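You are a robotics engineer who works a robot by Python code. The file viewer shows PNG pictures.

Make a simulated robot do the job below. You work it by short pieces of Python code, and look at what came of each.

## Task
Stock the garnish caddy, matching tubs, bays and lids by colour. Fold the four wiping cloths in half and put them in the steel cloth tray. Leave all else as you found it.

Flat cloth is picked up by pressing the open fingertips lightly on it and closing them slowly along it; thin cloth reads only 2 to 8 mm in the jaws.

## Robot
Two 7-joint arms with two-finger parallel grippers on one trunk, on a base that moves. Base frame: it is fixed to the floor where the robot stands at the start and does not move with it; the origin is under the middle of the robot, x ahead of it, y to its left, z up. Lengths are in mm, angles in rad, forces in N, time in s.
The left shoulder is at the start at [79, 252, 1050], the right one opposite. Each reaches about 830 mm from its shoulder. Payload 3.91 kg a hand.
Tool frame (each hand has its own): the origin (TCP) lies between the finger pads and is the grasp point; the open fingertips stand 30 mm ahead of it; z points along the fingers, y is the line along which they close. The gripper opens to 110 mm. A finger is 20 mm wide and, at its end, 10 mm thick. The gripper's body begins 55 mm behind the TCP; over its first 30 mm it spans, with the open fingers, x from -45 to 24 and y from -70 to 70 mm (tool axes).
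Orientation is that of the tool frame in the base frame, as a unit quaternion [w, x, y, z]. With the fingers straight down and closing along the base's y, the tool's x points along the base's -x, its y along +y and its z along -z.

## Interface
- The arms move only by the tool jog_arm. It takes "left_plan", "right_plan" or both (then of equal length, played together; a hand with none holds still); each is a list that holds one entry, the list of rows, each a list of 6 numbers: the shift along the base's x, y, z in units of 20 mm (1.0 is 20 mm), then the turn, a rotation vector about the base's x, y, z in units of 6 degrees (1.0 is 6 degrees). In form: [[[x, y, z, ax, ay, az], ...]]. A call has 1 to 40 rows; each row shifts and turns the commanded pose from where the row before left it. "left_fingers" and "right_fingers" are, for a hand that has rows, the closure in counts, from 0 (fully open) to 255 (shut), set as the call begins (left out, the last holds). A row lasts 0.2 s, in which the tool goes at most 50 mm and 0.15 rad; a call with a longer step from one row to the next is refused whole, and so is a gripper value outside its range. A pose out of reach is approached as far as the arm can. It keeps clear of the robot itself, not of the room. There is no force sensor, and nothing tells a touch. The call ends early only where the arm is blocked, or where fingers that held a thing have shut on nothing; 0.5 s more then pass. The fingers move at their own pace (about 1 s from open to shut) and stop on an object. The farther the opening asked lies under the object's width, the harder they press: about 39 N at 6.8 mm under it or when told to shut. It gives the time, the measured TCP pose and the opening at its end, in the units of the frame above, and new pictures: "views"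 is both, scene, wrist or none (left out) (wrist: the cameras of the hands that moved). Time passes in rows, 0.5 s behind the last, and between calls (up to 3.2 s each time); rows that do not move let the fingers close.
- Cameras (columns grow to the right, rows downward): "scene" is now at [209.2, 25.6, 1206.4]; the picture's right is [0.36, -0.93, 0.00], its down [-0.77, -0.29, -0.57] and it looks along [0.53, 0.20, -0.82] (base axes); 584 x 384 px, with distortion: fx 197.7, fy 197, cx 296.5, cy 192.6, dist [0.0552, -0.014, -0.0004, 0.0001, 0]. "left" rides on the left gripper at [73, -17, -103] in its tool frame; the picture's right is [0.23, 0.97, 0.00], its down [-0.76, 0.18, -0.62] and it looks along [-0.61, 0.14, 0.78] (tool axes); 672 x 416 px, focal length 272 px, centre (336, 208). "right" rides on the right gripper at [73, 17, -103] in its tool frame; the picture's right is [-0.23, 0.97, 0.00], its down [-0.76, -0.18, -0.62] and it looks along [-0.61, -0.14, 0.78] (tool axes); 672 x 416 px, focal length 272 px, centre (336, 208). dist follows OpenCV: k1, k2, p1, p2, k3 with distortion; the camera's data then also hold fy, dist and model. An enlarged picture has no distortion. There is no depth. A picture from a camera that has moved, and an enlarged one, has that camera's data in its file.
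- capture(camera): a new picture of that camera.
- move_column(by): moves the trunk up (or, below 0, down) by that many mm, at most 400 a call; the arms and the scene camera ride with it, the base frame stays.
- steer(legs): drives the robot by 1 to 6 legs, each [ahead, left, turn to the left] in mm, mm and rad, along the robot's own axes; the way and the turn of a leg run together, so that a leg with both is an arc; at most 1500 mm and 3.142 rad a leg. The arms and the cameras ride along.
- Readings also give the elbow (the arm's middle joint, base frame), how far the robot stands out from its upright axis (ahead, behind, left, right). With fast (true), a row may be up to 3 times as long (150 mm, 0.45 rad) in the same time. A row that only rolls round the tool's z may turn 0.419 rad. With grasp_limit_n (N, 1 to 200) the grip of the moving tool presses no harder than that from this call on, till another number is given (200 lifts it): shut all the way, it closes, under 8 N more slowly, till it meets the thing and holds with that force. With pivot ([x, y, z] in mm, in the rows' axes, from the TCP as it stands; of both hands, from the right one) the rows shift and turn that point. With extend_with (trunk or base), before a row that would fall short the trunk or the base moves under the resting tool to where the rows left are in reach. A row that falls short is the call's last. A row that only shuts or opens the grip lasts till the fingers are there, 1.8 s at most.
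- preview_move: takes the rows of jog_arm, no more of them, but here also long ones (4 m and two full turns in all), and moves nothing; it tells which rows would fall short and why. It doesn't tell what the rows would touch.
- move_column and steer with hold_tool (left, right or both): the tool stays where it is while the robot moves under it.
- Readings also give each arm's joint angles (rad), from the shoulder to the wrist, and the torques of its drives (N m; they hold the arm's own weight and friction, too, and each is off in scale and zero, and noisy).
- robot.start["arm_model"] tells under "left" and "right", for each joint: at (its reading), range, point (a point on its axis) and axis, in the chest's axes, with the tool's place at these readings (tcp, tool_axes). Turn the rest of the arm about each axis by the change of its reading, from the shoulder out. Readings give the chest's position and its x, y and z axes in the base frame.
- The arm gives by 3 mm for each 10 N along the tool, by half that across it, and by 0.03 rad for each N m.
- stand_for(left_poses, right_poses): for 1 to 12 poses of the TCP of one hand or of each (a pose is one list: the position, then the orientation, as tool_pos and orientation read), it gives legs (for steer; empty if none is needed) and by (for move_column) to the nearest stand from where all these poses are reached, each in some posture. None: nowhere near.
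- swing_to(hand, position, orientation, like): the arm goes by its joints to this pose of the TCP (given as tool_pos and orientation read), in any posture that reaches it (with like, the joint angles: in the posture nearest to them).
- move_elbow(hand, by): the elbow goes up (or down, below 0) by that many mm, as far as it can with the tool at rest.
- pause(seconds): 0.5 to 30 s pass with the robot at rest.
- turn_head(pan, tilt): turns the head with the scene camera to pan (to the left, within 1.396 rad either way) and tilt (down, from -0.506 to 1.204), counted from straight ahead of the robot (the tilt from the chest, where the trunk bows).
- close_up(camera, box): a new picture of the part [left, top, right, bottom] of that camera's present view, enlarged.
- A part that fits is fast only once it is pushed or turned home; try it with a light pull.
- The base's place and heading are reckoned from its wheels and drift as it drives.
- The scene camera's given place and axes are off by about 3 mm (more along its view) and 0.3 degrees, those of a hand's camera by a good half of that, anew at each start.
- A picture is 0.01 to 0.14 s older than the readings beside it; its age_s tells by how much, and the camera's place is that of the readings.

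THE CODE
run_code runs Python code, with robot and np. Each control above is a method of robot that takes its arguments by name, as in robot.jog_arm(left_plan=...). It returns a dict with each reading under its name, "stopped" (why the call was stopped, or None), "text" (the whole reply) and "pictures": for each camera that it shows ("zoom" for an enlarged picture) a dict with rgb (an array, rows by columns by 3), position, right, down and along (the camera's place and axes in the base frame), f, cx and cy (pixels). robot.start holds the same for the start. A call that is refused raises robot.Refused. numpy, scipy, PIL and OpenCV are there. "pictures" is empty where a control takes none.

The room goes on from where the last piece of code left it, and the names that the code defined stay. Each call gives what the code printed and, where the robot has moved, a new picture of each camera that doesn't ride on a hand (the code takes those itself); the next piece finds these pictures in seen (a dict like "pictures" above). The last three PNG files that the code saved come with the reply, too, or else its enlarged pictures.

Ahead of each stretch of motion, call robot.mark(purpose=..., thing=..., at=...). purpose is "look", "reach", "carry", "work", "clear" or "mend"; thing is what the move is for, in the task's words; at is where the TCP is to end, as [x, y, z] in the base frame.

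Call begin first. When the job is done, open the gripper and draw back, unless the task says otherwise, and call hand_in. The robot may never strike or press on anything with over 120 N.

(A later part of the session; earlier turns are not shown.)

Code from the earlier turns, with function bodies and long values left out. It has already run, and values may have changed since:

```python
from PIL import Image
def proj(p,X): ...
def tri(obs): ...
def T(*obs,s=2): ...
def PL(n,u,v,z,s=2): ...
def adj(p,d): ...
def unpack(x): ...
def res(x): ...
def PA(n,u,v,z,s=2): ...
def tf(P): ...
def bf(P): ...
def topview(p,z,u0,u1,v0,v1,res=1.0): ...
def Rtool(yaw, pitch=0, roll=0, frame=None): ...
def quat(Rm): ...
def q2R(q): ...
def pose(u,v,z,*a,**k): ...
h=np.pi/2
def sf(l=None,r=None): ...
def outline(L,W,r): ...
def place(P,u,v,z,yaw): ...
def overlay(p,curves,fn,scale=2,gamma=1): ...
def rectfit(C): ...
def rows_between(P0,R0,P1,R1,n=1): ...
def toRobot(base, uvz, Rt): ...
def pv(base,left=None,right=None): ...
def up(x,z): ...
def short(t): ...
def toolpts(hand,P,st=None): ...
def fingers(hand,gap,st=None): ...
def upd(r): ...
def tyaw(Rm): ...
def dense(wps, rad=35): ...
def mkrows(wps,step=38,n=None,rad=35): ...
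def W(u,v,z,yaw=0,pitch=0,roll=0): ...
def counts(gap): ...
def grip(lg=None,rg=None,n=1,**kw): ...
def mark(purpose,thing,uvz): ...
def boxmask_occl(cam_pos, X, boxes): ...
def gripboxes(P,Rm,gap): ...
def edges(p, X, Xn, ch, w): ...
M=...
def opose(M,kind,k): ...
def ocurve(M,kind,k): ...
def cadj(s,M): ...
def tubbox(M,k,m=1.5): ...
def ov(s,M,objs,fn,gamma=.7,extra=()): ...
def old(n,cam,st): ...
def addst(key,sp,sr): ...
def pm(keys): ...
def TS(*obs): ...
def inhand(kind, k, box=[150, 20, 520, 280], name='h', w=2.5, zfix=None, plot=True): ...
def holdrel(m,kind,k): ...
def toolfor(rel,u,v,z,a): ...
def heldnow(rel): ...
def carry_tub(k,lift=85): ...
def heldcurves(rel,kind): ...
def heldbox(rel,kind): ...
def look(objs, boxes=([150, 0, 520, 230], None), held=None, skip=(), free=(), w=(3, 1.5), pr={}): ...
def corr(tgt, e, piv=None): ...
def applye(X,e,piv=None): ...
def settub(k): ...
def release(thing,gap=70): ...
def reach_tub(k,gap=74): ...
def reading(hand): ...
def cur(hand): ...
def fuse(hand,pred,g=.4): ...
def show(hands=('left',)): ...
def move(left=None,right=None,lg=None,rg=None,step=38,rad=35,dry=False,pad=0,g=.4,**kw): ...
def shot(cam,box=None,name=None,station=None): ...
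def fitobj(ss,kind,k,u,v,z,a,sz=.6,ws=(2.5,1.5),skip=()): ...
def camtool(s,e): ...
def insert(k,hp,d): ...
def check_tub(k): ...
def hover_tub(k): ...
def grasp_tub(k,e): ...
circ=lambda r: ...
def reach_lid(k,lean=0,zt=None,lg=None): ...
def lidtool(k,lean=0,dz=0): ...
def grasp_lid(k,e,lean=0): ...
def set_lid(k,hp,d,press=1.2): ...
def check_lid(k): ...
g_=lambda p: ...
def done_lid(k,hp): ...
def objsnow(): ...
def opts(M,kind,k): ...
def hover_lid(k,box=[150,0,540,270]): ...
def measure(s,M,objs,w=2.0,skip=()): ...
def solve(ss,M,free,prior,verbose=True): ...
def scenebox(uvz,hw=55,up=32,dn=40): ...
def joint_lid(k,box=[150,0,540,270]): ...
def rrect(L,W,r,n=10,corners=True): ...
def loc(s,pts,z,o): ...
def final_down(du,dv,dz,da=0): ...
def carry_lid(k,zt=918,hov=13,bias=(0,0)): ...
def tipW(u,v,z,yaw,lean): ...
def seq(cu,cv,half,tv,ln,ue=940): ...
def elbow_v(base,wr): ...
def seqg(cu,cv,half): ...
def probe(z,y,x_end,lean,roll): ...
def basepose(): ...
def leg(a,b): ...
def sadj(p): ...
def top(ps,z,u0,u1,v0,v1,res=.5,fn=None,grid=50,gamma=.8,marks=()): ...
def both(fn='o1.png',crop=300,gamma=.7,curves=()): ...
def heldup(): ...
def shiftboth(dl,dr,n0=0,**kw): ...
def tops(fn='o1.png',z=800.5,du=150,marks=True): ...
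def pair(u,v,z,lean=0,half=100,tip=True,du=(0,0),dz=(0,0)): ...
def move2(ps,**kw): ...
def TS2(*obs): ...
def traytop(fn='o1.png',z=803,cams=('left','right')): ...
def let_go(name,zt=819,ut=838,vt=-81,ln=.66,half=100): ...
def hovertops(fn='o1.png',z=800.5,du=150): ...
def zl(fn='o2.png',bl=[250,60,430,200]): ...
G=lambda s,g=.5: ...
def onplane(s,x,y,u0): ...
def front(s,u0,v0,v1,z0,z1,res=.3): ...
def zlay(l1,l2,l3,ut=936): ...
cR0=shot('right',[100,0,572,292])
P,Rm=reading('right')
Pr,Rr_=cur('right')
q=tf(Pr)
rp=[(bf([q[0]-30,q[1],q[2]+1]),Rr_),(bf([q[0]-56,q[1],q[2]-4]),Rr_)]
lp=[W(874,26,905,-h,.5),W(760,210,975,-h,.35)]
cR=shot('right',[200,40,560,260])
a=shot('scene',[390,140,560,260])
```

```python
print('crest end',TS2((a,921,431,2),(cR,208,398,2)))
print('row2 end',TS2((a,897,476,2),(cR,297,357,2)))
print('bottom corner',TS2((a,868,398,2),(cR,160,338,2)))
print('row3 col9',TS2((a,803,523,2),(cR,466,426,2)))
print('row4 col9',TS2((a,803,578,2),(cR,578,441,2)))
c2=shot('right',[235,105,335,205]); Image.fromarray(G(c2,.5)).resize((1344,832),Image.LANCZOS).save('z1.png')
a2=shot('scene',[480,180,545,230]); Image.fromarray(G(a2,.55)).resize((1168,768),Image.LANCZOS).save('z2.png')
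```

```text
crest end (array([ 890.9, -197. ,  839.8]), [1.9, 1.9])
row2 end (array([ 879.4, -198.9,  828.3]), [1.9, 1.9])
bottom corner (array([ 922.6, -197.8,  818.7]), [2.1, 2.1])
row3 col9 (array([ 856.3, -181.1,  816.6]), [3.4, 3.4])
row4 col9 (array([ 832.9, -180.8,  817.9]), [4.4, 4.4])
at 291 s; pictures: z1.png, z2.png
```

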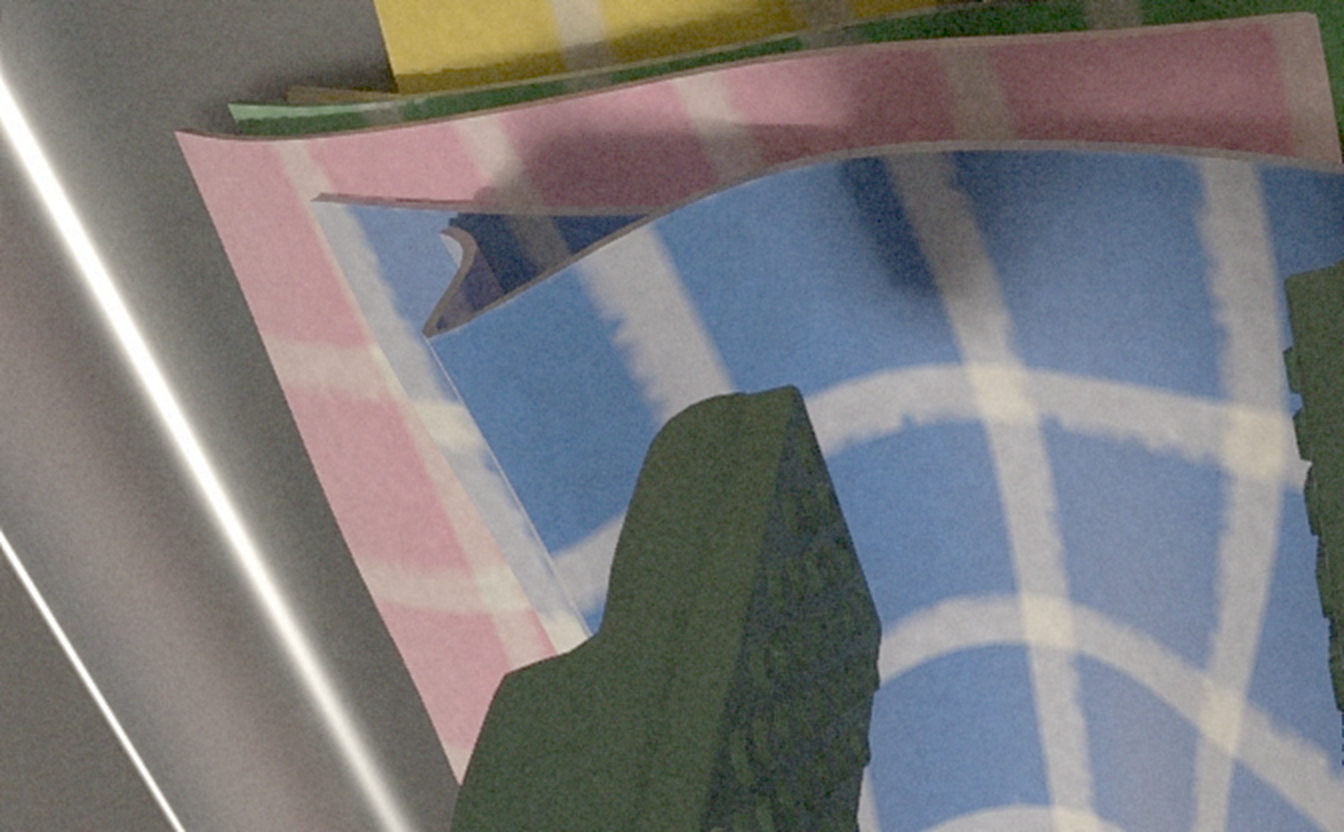

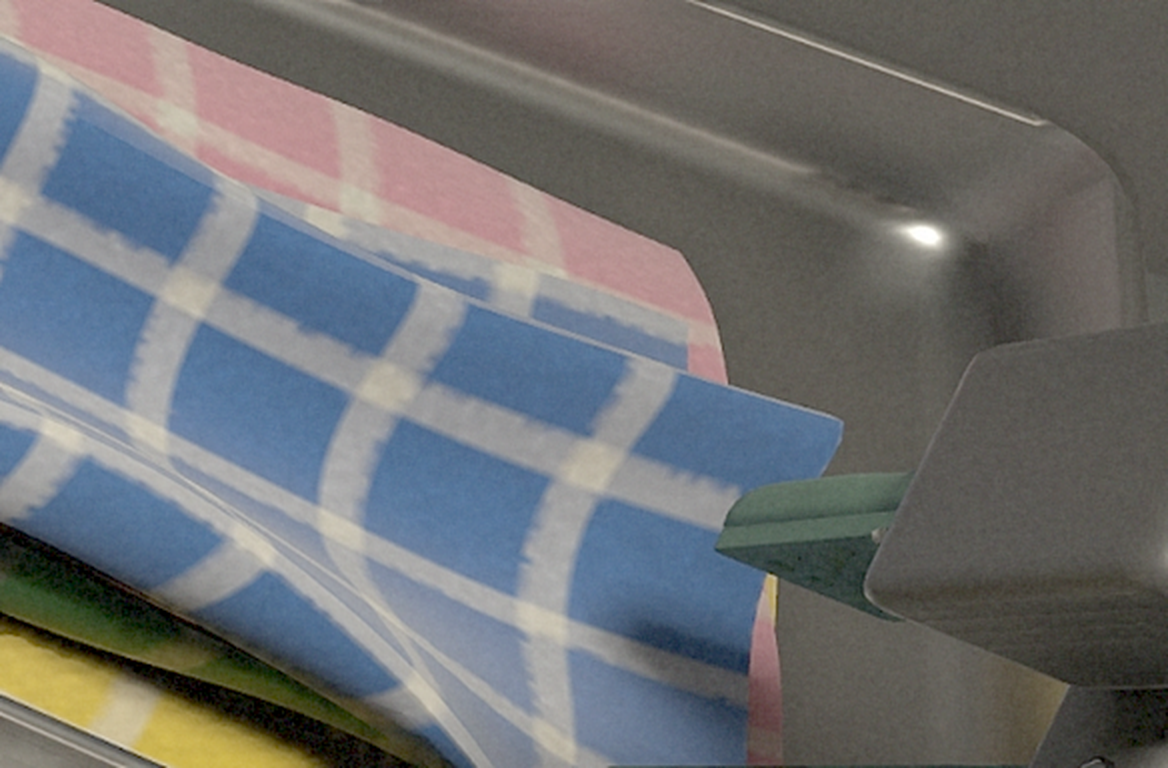

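```python
Xb,e=TS2((cR0,294,181,1),(c2,313,199,2)); print('bottom corner',Xb,e)
Xp,e=TS2((cR0,260,168,1),(c2,175,130,2)); print('pink corner',Xp,e)
def proj(s,X):
    p=cadj(s,M); d=bf(X)-p['position']; z=d@p['along']; return np.array([p['cx']+p['f']*(d@p['right'])/z,p['cy']+p['f']*(d@p['down'])/z])
print(proj(a2,Xb)*2,'seen (689,325)',proj(a2,Xp)*2,'seen (681,252)')
off=proj(a2,Xb)*2-np.array([689,325])
print('crest',TS2((a2,843+off[0],420+off[1],2),(c2,424,334,2)))
print('row2 col9',TS2((a2,590+off[0],468+off[1],2),(c2,745,455,2)))
print('row3 col9',TS2((a2,545+off[0],620+off[1],2),(c2,997,392,2)))
def onz(s,x,y,z):
    p=cadj(s,M); d=p['along']+p['right']*(x-p['cx'])/p['f']+p['down']*(y-p['cy'])/p['f']; o=tf(p['position']); d=tf(d); return (o+d*(z-o[2])/d[2]).round(1)
print('flap edge',[onz(c2,441/2,231/2,z) for z in(812,816,820)])
print('crest ray',[onz(c2,424/2,334/2,z) for z in(828,834,840)])
```

```text
bottom corner [ 925.3 -197.8  820. ] [0.1, 0.1]
pink corner [ 949.6 -201.2  812.6] [0.2, 0.2]
[730.67 310.82] seen (689,325) [714.66 233.51] seen (681,252)
crest (array([ 890. , -198.2,  843.1]), [0.1, 0.1])
row2 col9 (array([ 878.7, -179.7,  828.5]), [0.6, 0.6])
row3 col9 (array([ 858.3, -181.6,  819.8]), [0.2, 0.2])
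flap edge [array([ 920.8, -190.9,  812. ]), array([ 916. , -192.9,  816. ]), array([ 911.2, -194.9,  820. ])]
crest ray [array([ 909. , -189.5,  828. ]), array([ 901.5, -193. ,  834. ]), array([ 894. , -196.4,  840. ])]
at 291 s; pictures: none, as the robot has not moved
```

```python
Pr,Rr_=cur('right')
def nf(u,z,v=-188):  # pose from the lowest corner of the near fingertip
    c=bf([u,v,z]); o=30*Rr_[:,2]+23*Rr_[:,1]; return (c-o,Rr_)
print(tf(Pr+30*Rr_[:,2]+23*Rr_[:,1]))
mark('work','blue wiping cloth',list(tf(nf(908,823)[0])))
move(right=[nf(826,848),nf(868,853),nf(884,847),nf(886,833),nf(893,824.5),nf(908,823)],step=9,rad=6)
heldup()
cR=shot('right',[200,40,560,260]); Image.fromarray(G(cR,.55)).resize((1344,832),Image.LANCZOS).save('z1.png')
a=shot('scene',[390,140,560,260]); Image.fromarray(G(a,.55)).resize((1168,768),Image.LANCZOS).save('z3.png')
```

```text
[ 817.66 -186.29  828.3 ]
right t=294.7 uvz [ 913.8 -187.6  860.5] rotvec [-0.392, -0.388, 1.537] gap 30.2 elbow [ 625. -422. 1054.] tq [16.33, -1.01, 8.5, 0.17, -0.5, 0.25]
{'left': array([-0.1, -0.2, -0.1]), 'right': array([0. , 0.2, 0.1])}
at 295 s; pictures: scene, z1.png, z3.png
```

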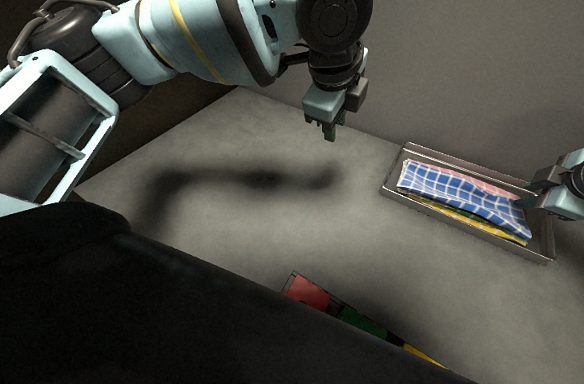

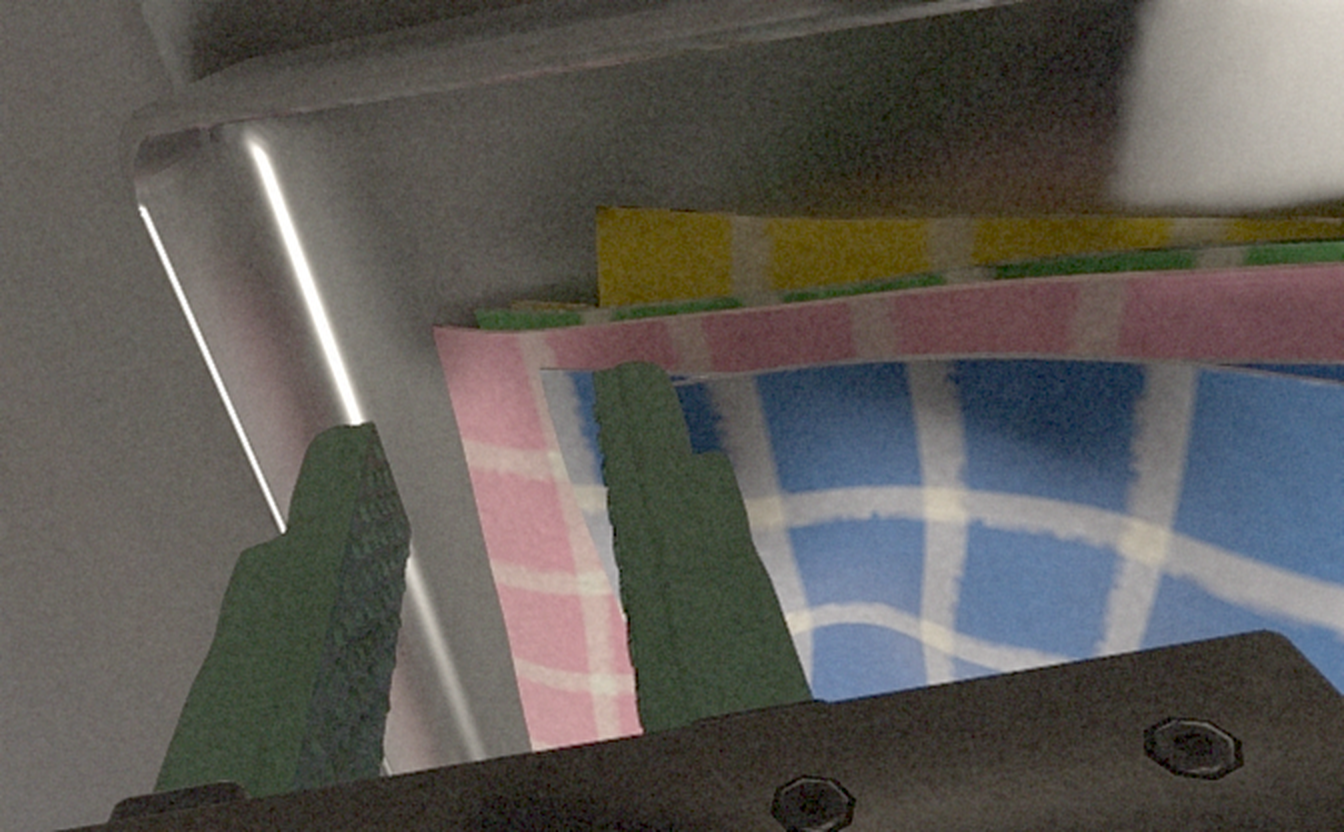

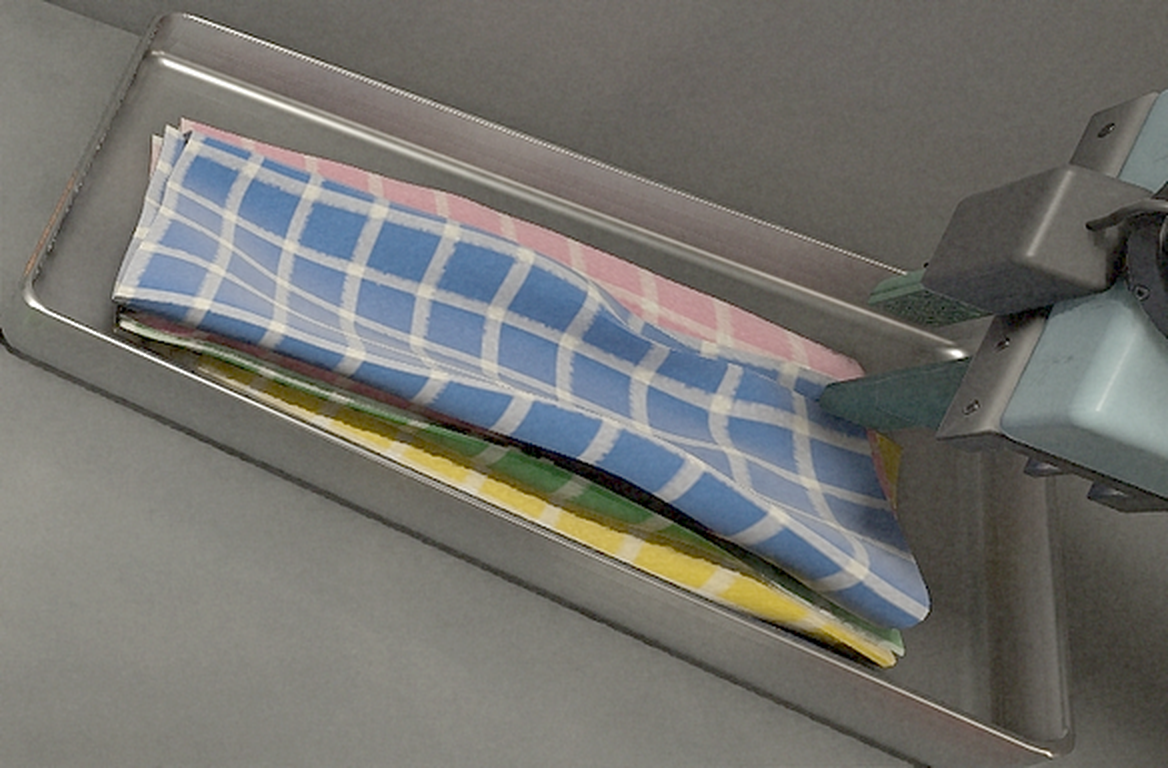

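```python
c2=shot('right',[320,105,420,185]); Image.fromarray(G(c2,.5)).resize((1344,832),Image.LANCZOS).save('z1.png')
a2=shot('scene',[470,175,535,220]); Image.fromarray(G(a2,.55)).resize((1168,768),Image.LANCZOS).save('z2.png')
```

```text
at 295 s; pictures: z1.png, z2.png
```

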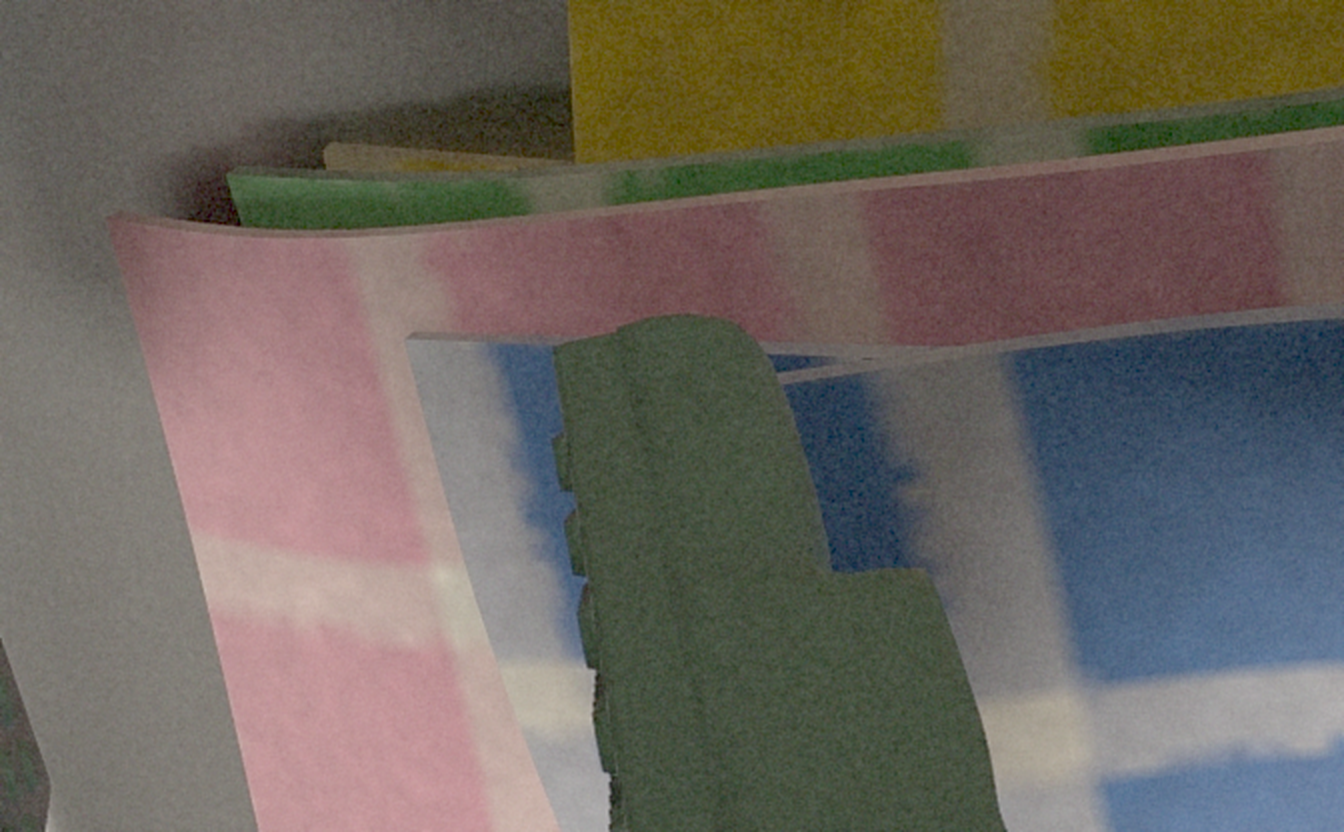

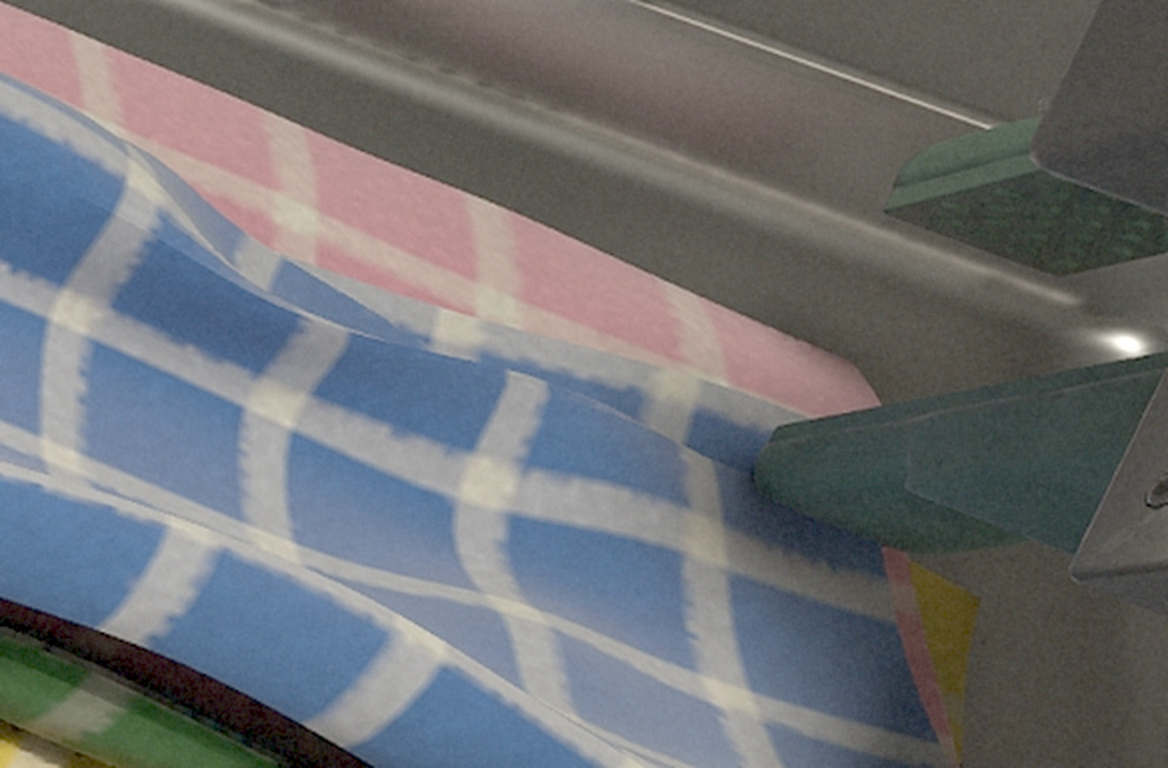

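```python
mark('mend','blue wiping cloth',list(tf(nf(878,850)[0])))
move(right=[nf(899,825),nf(886,838),nf(878,850)],step=8,rad=6)
c2=shot('right',[250,70,490,220]); Image.fromarray(G(c2,.5)).resize((1344,832),Image.LANCZOS).save('z1.png')
a2=shot('scene',[455,170,545,250]); Image.fromarray(G(a2,.55)).resize((1168,768),Image.LANCZOS).save('z2.png')
```

```text
right t=296.6 uvz [ 884.  -188.6  886.8] rotvec [-0.395, -0.396, 1.535] gap 30.2 elbow [ 610. -438. 1062.] tq [14.94, -0.94, 8.2, 0.14, -0.41, 0.26]
at 297 s; pictures: scene, z1.png, z2.png
```

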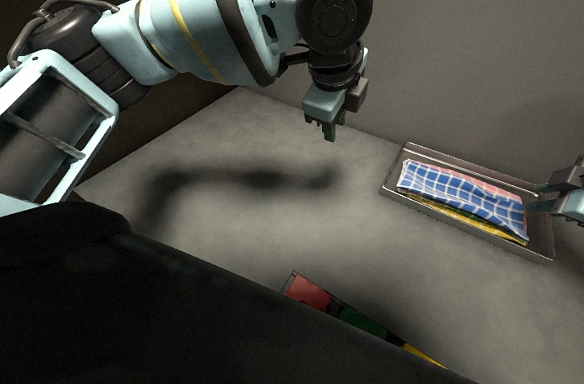

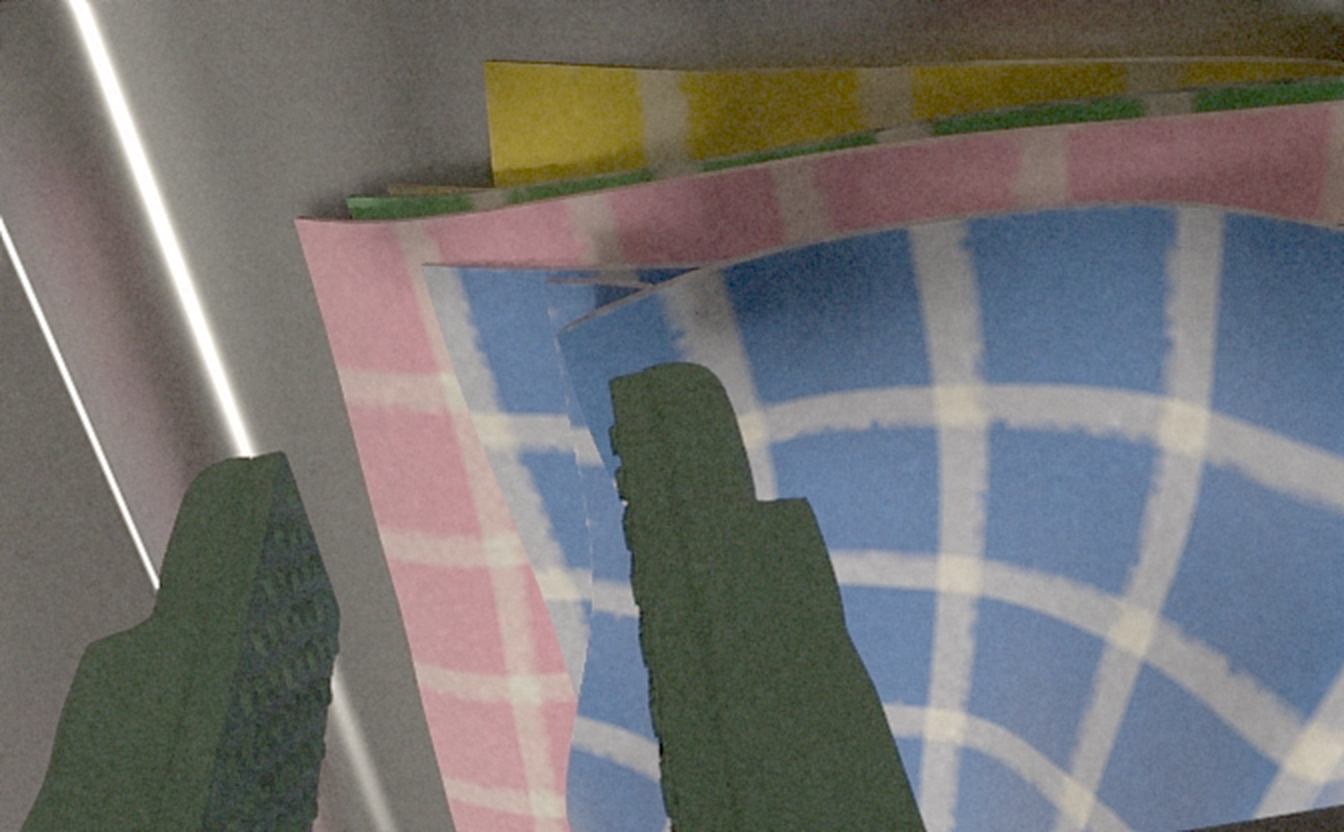

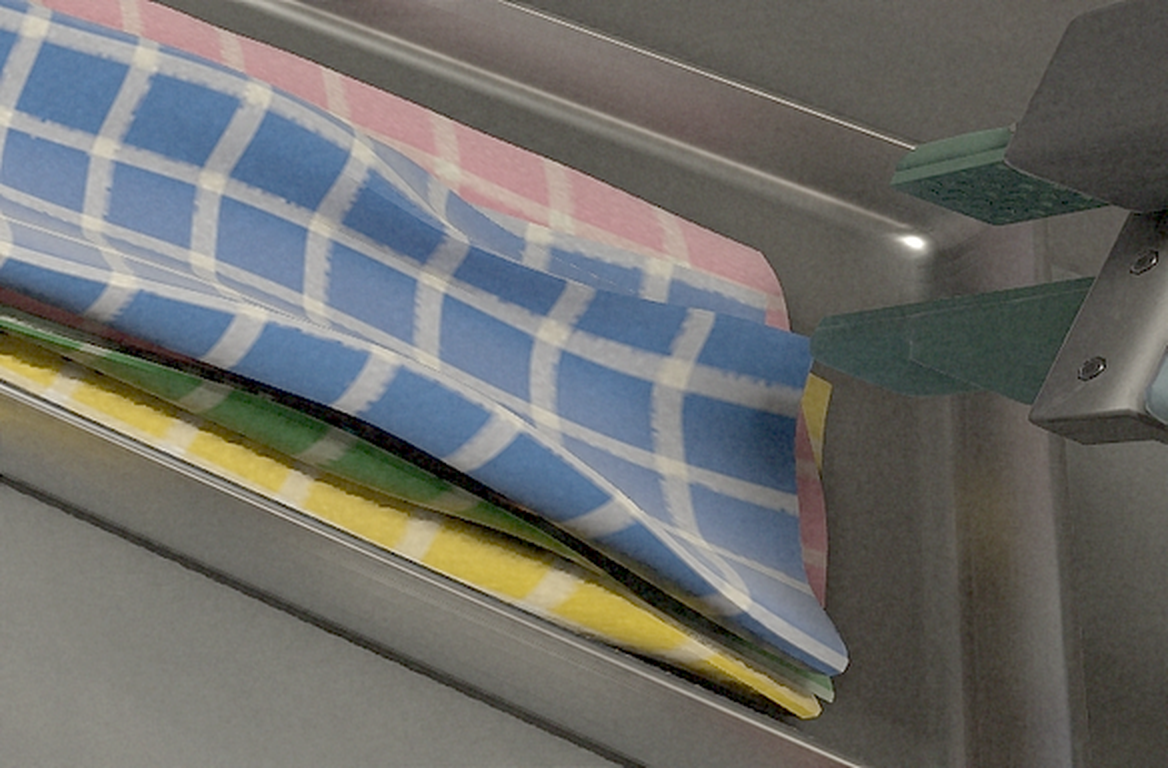

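```python
c3=shot('right',[315,105,385,150]); Image.fromarray(G(c3,.5)).resize((1344,832),Image.LANCZOS).save('z1.png')
print('bottom corner',onz(c2,423/2,264/2,820),'top corner',onz(c2,547/2,279/2,822))
off=proj(a2,Xb)*2-np.array([768,300])
print('crest',TS2((a2,812+off[0],337+off[1],2),(c2,557,333,2)))
print('fold end',onz(a2,(847+off[0])/2,(665+off[1])/2,825))
```

```text
bottom corner [ 926.9 -197.6  820. ] top corner [ 909.  -196.3  822. ]
crest (array([ 901.7, -195.6,  834.1]), [0.1, 0.1])
fold end [ 822.2 -208.4  825. ]
at 297 s; pictures: z1.png
```

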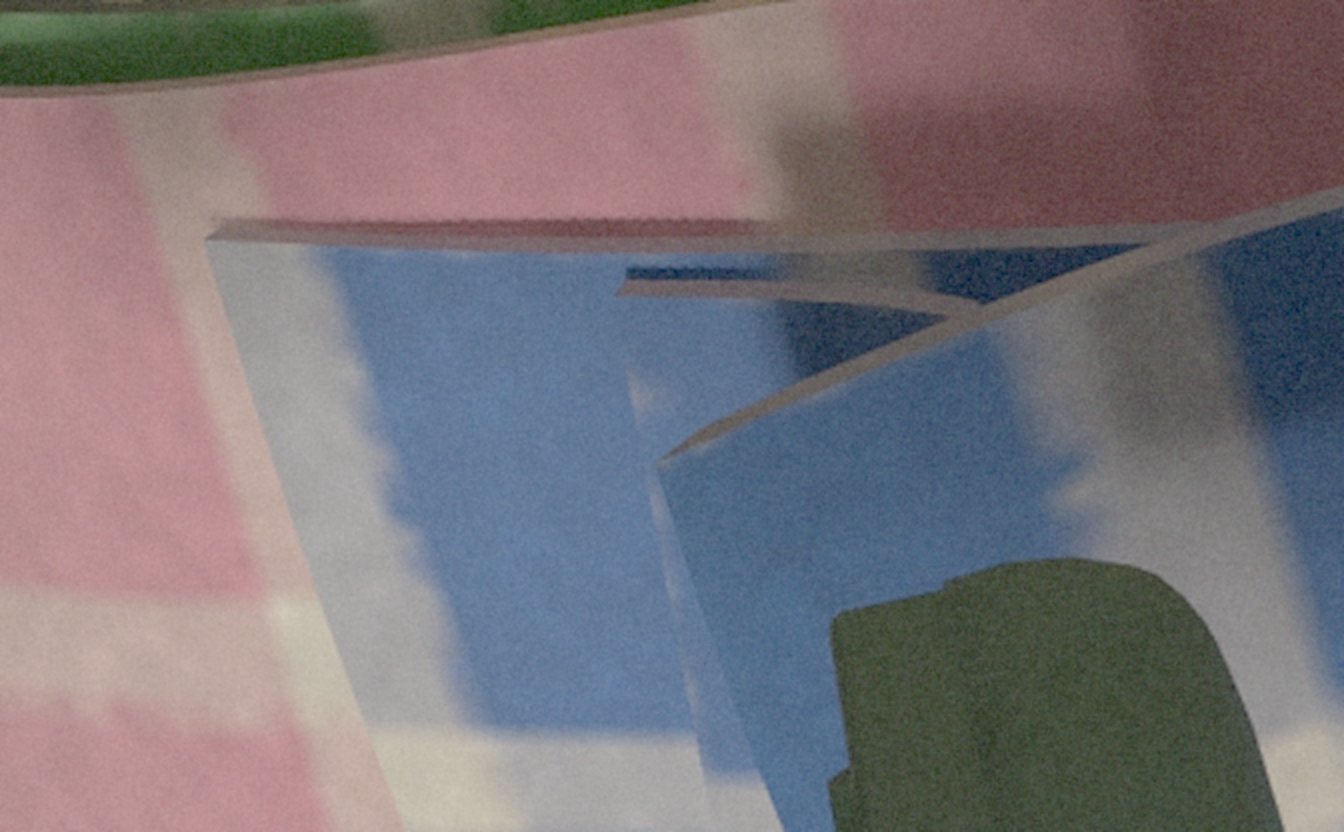

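```python
mark('clear','blue wiping cloth',[670,-215,1005])
move(left=[W(680,250,1005,-h,.15)],right=[W(858,-190,935,h,.48),W(670,-215,1005,h,.1)],lg=110,rg=110,step=34,rad=25)
a=shot('scene',[372,130,570,275]); Image.fromarray(G(a,.6)).resize((1168,768),Image.LANCZOS).save('z1.png')
cL=shot('left'); cR=shot('right')
Image.fromarray(np.concatenate([G(cL,.55),G(cR,.55)],1)).save('z2.png')
top([cadj(a,M)],818,770,1000,-260,100,.35,fn='z3.png',gamma=.65)
```

```text
left t=299.1 uvz [ 680.   250.2 1005.2] rotvec [0.122, -0.116, -1.567] gap 110.2 elbow [ 517.  515. 1111.] tq [16.37, 0.99, 8.06, -2.5, -0.15, 0.16]
right t=299.1 uvz [ 670.1 -214.8 1005.1] rotvec [-0.082, -0.08, 1.571] gap 109.8 elbow [ 542. -487. 1100.] tq [9.49, -4.81, 6.27, -2.58, -0.01, 0.04]
Traceback (most recent call last):
  File "code63", line 6, in top
    t=topview(p,z,u0,u1,v0,v1,res); im=t if im is None else np.where(im.sum(2,keepdims=True)>0,im,t)
  File "code8", line 16, in topview
    P=bf(np.stack([U,V,np.full_like(U,z)],-1).reshape(-1,3)); q=proj(p,P).reshape(*U.shape,2).astype(np.float32)-0.5
                                                                ~~~~^^^^^
  File "code141", line 4, in proj
    p=cadj(s,M); d=bf(X)-p['position']; z=d@p['along']; return np.array([p['cx']+p['f']*(d@p['right'])/z,p['cy']+p['f']*(d@p['down'])/z])
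  File "code16", line 60, in cadj
    p=s['p']; q={k:v for k,v in p.items()}; d=np.array([M['%s%d'%(s['cam'],i)] for i in range(6)])
      ~^^^^^
KeyError: 'p'
at 299 s; pictures: scene, z1.png, z2.png
```

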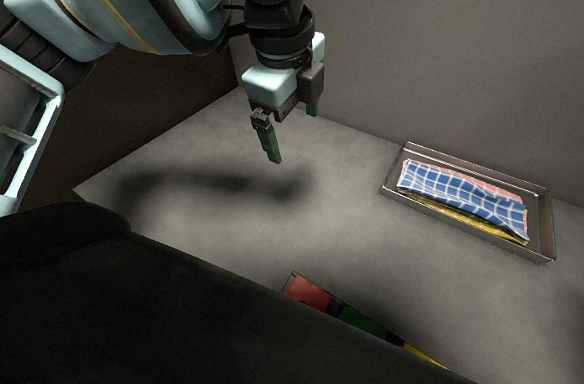

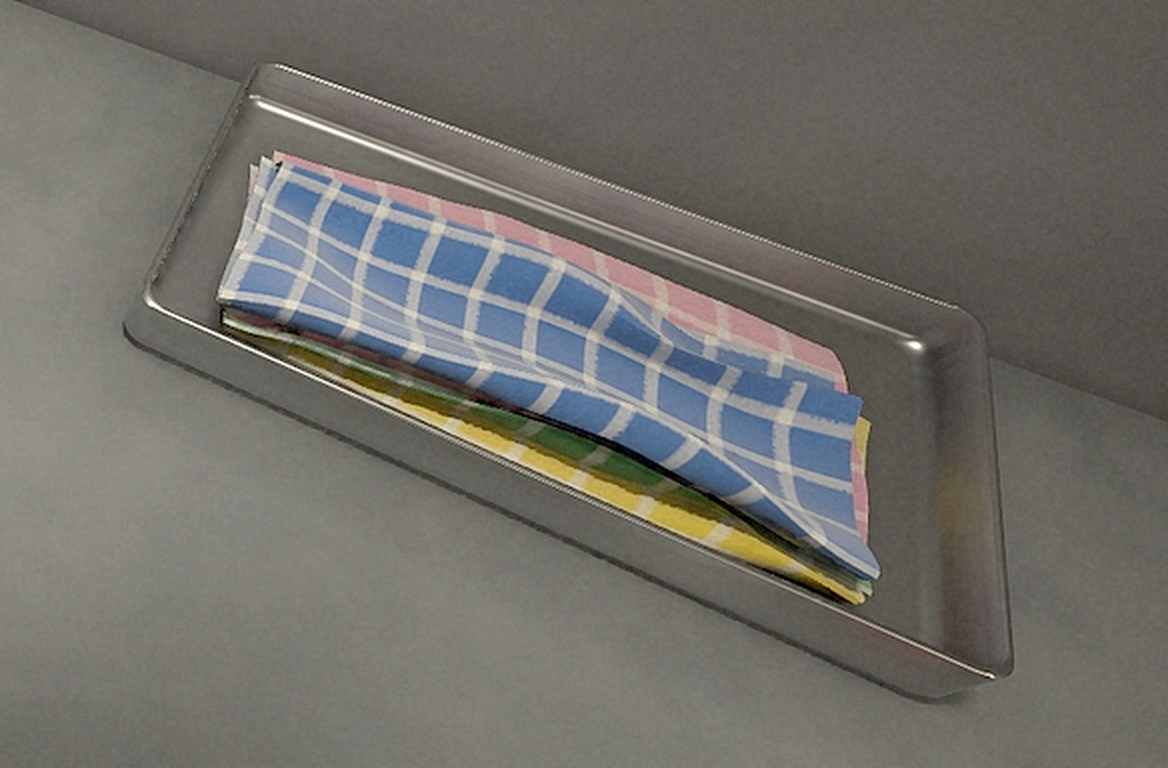

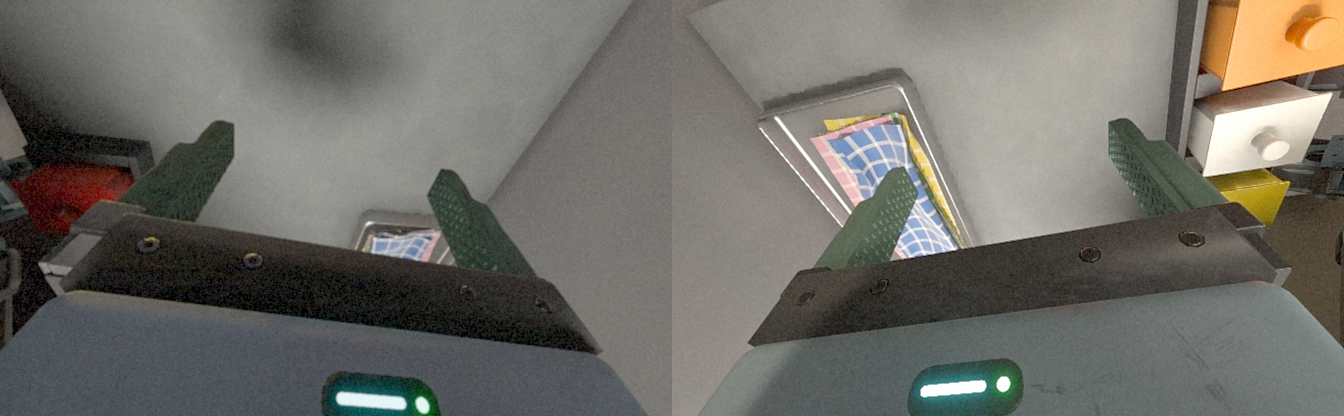

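```python
cR=shot('right',[440,0,672,250]); cL=shot('left',[0,110,190,250]); a=shot('scene',[265,255,470,384])
Image.fromarray(np.concatenate([G(cL,.45),G(cR,.7)],1)).save('z1.png')
Image.fromarray(G(a,.45)).resize((1168,768),Image.LANCZOS).save('z2.png')
cR2=shot('right',[70,55,300,200]); Image.fromarray(G(cR2,.9)).resize((1344,832),Image.LANCZOS).save('z3.png')
```

```text
at 299 s; pictures: z1.png, z2.png, z3.png
```

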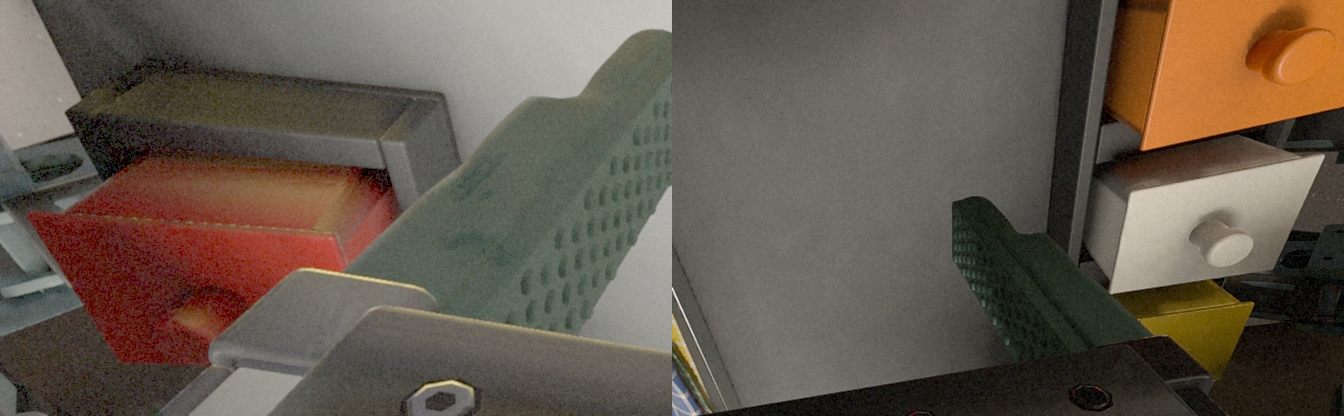

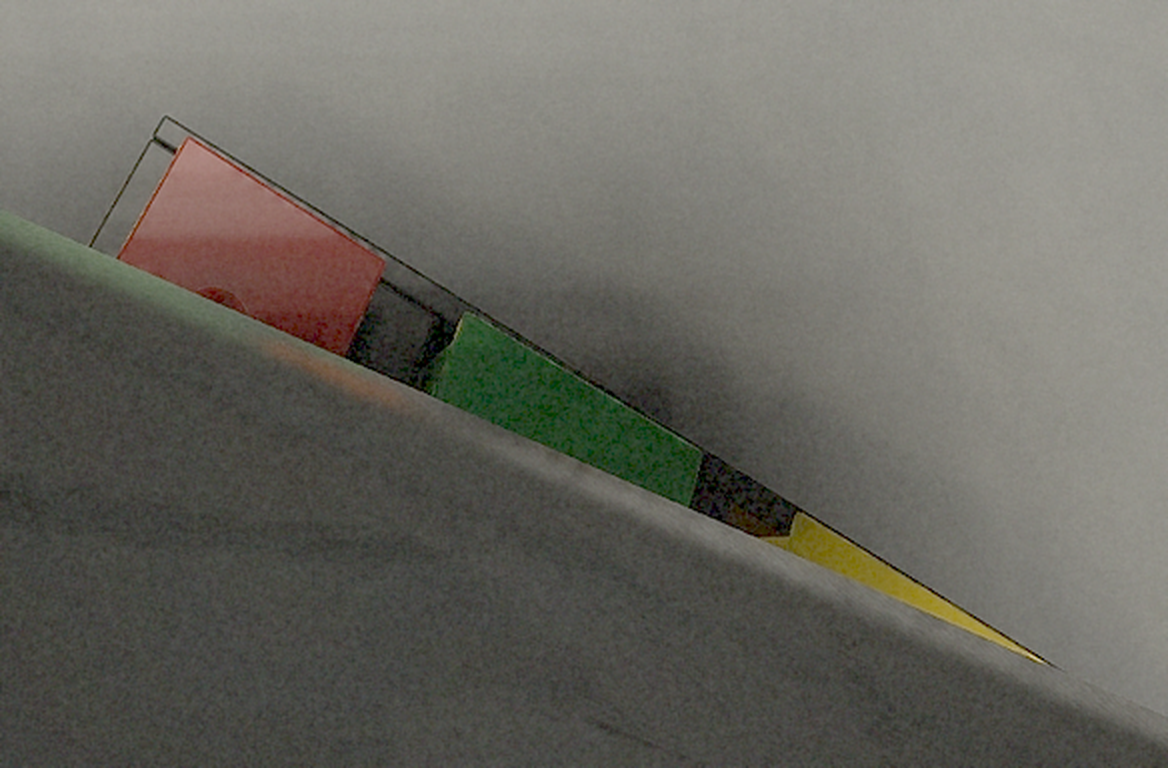

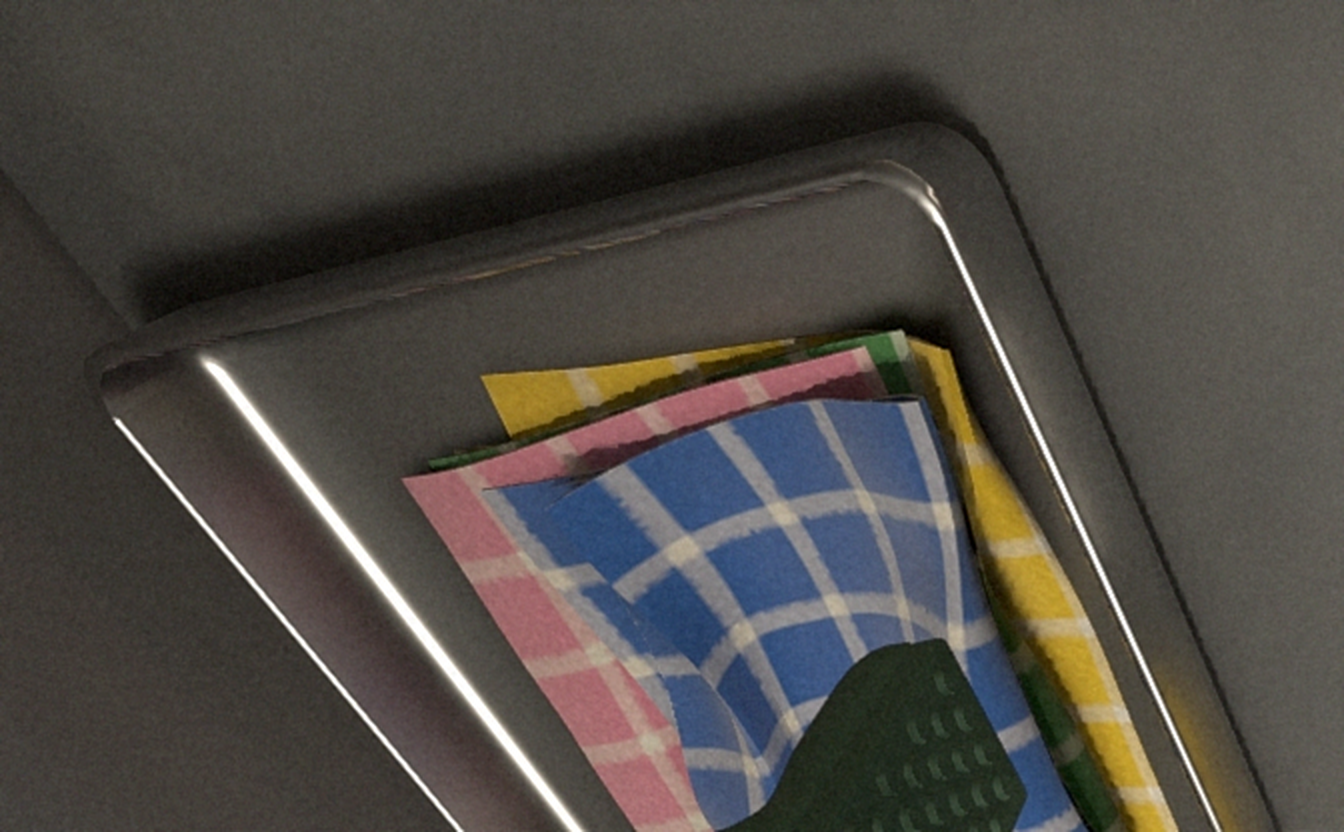

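Request:
hand_in()

```text
Handed in.
```

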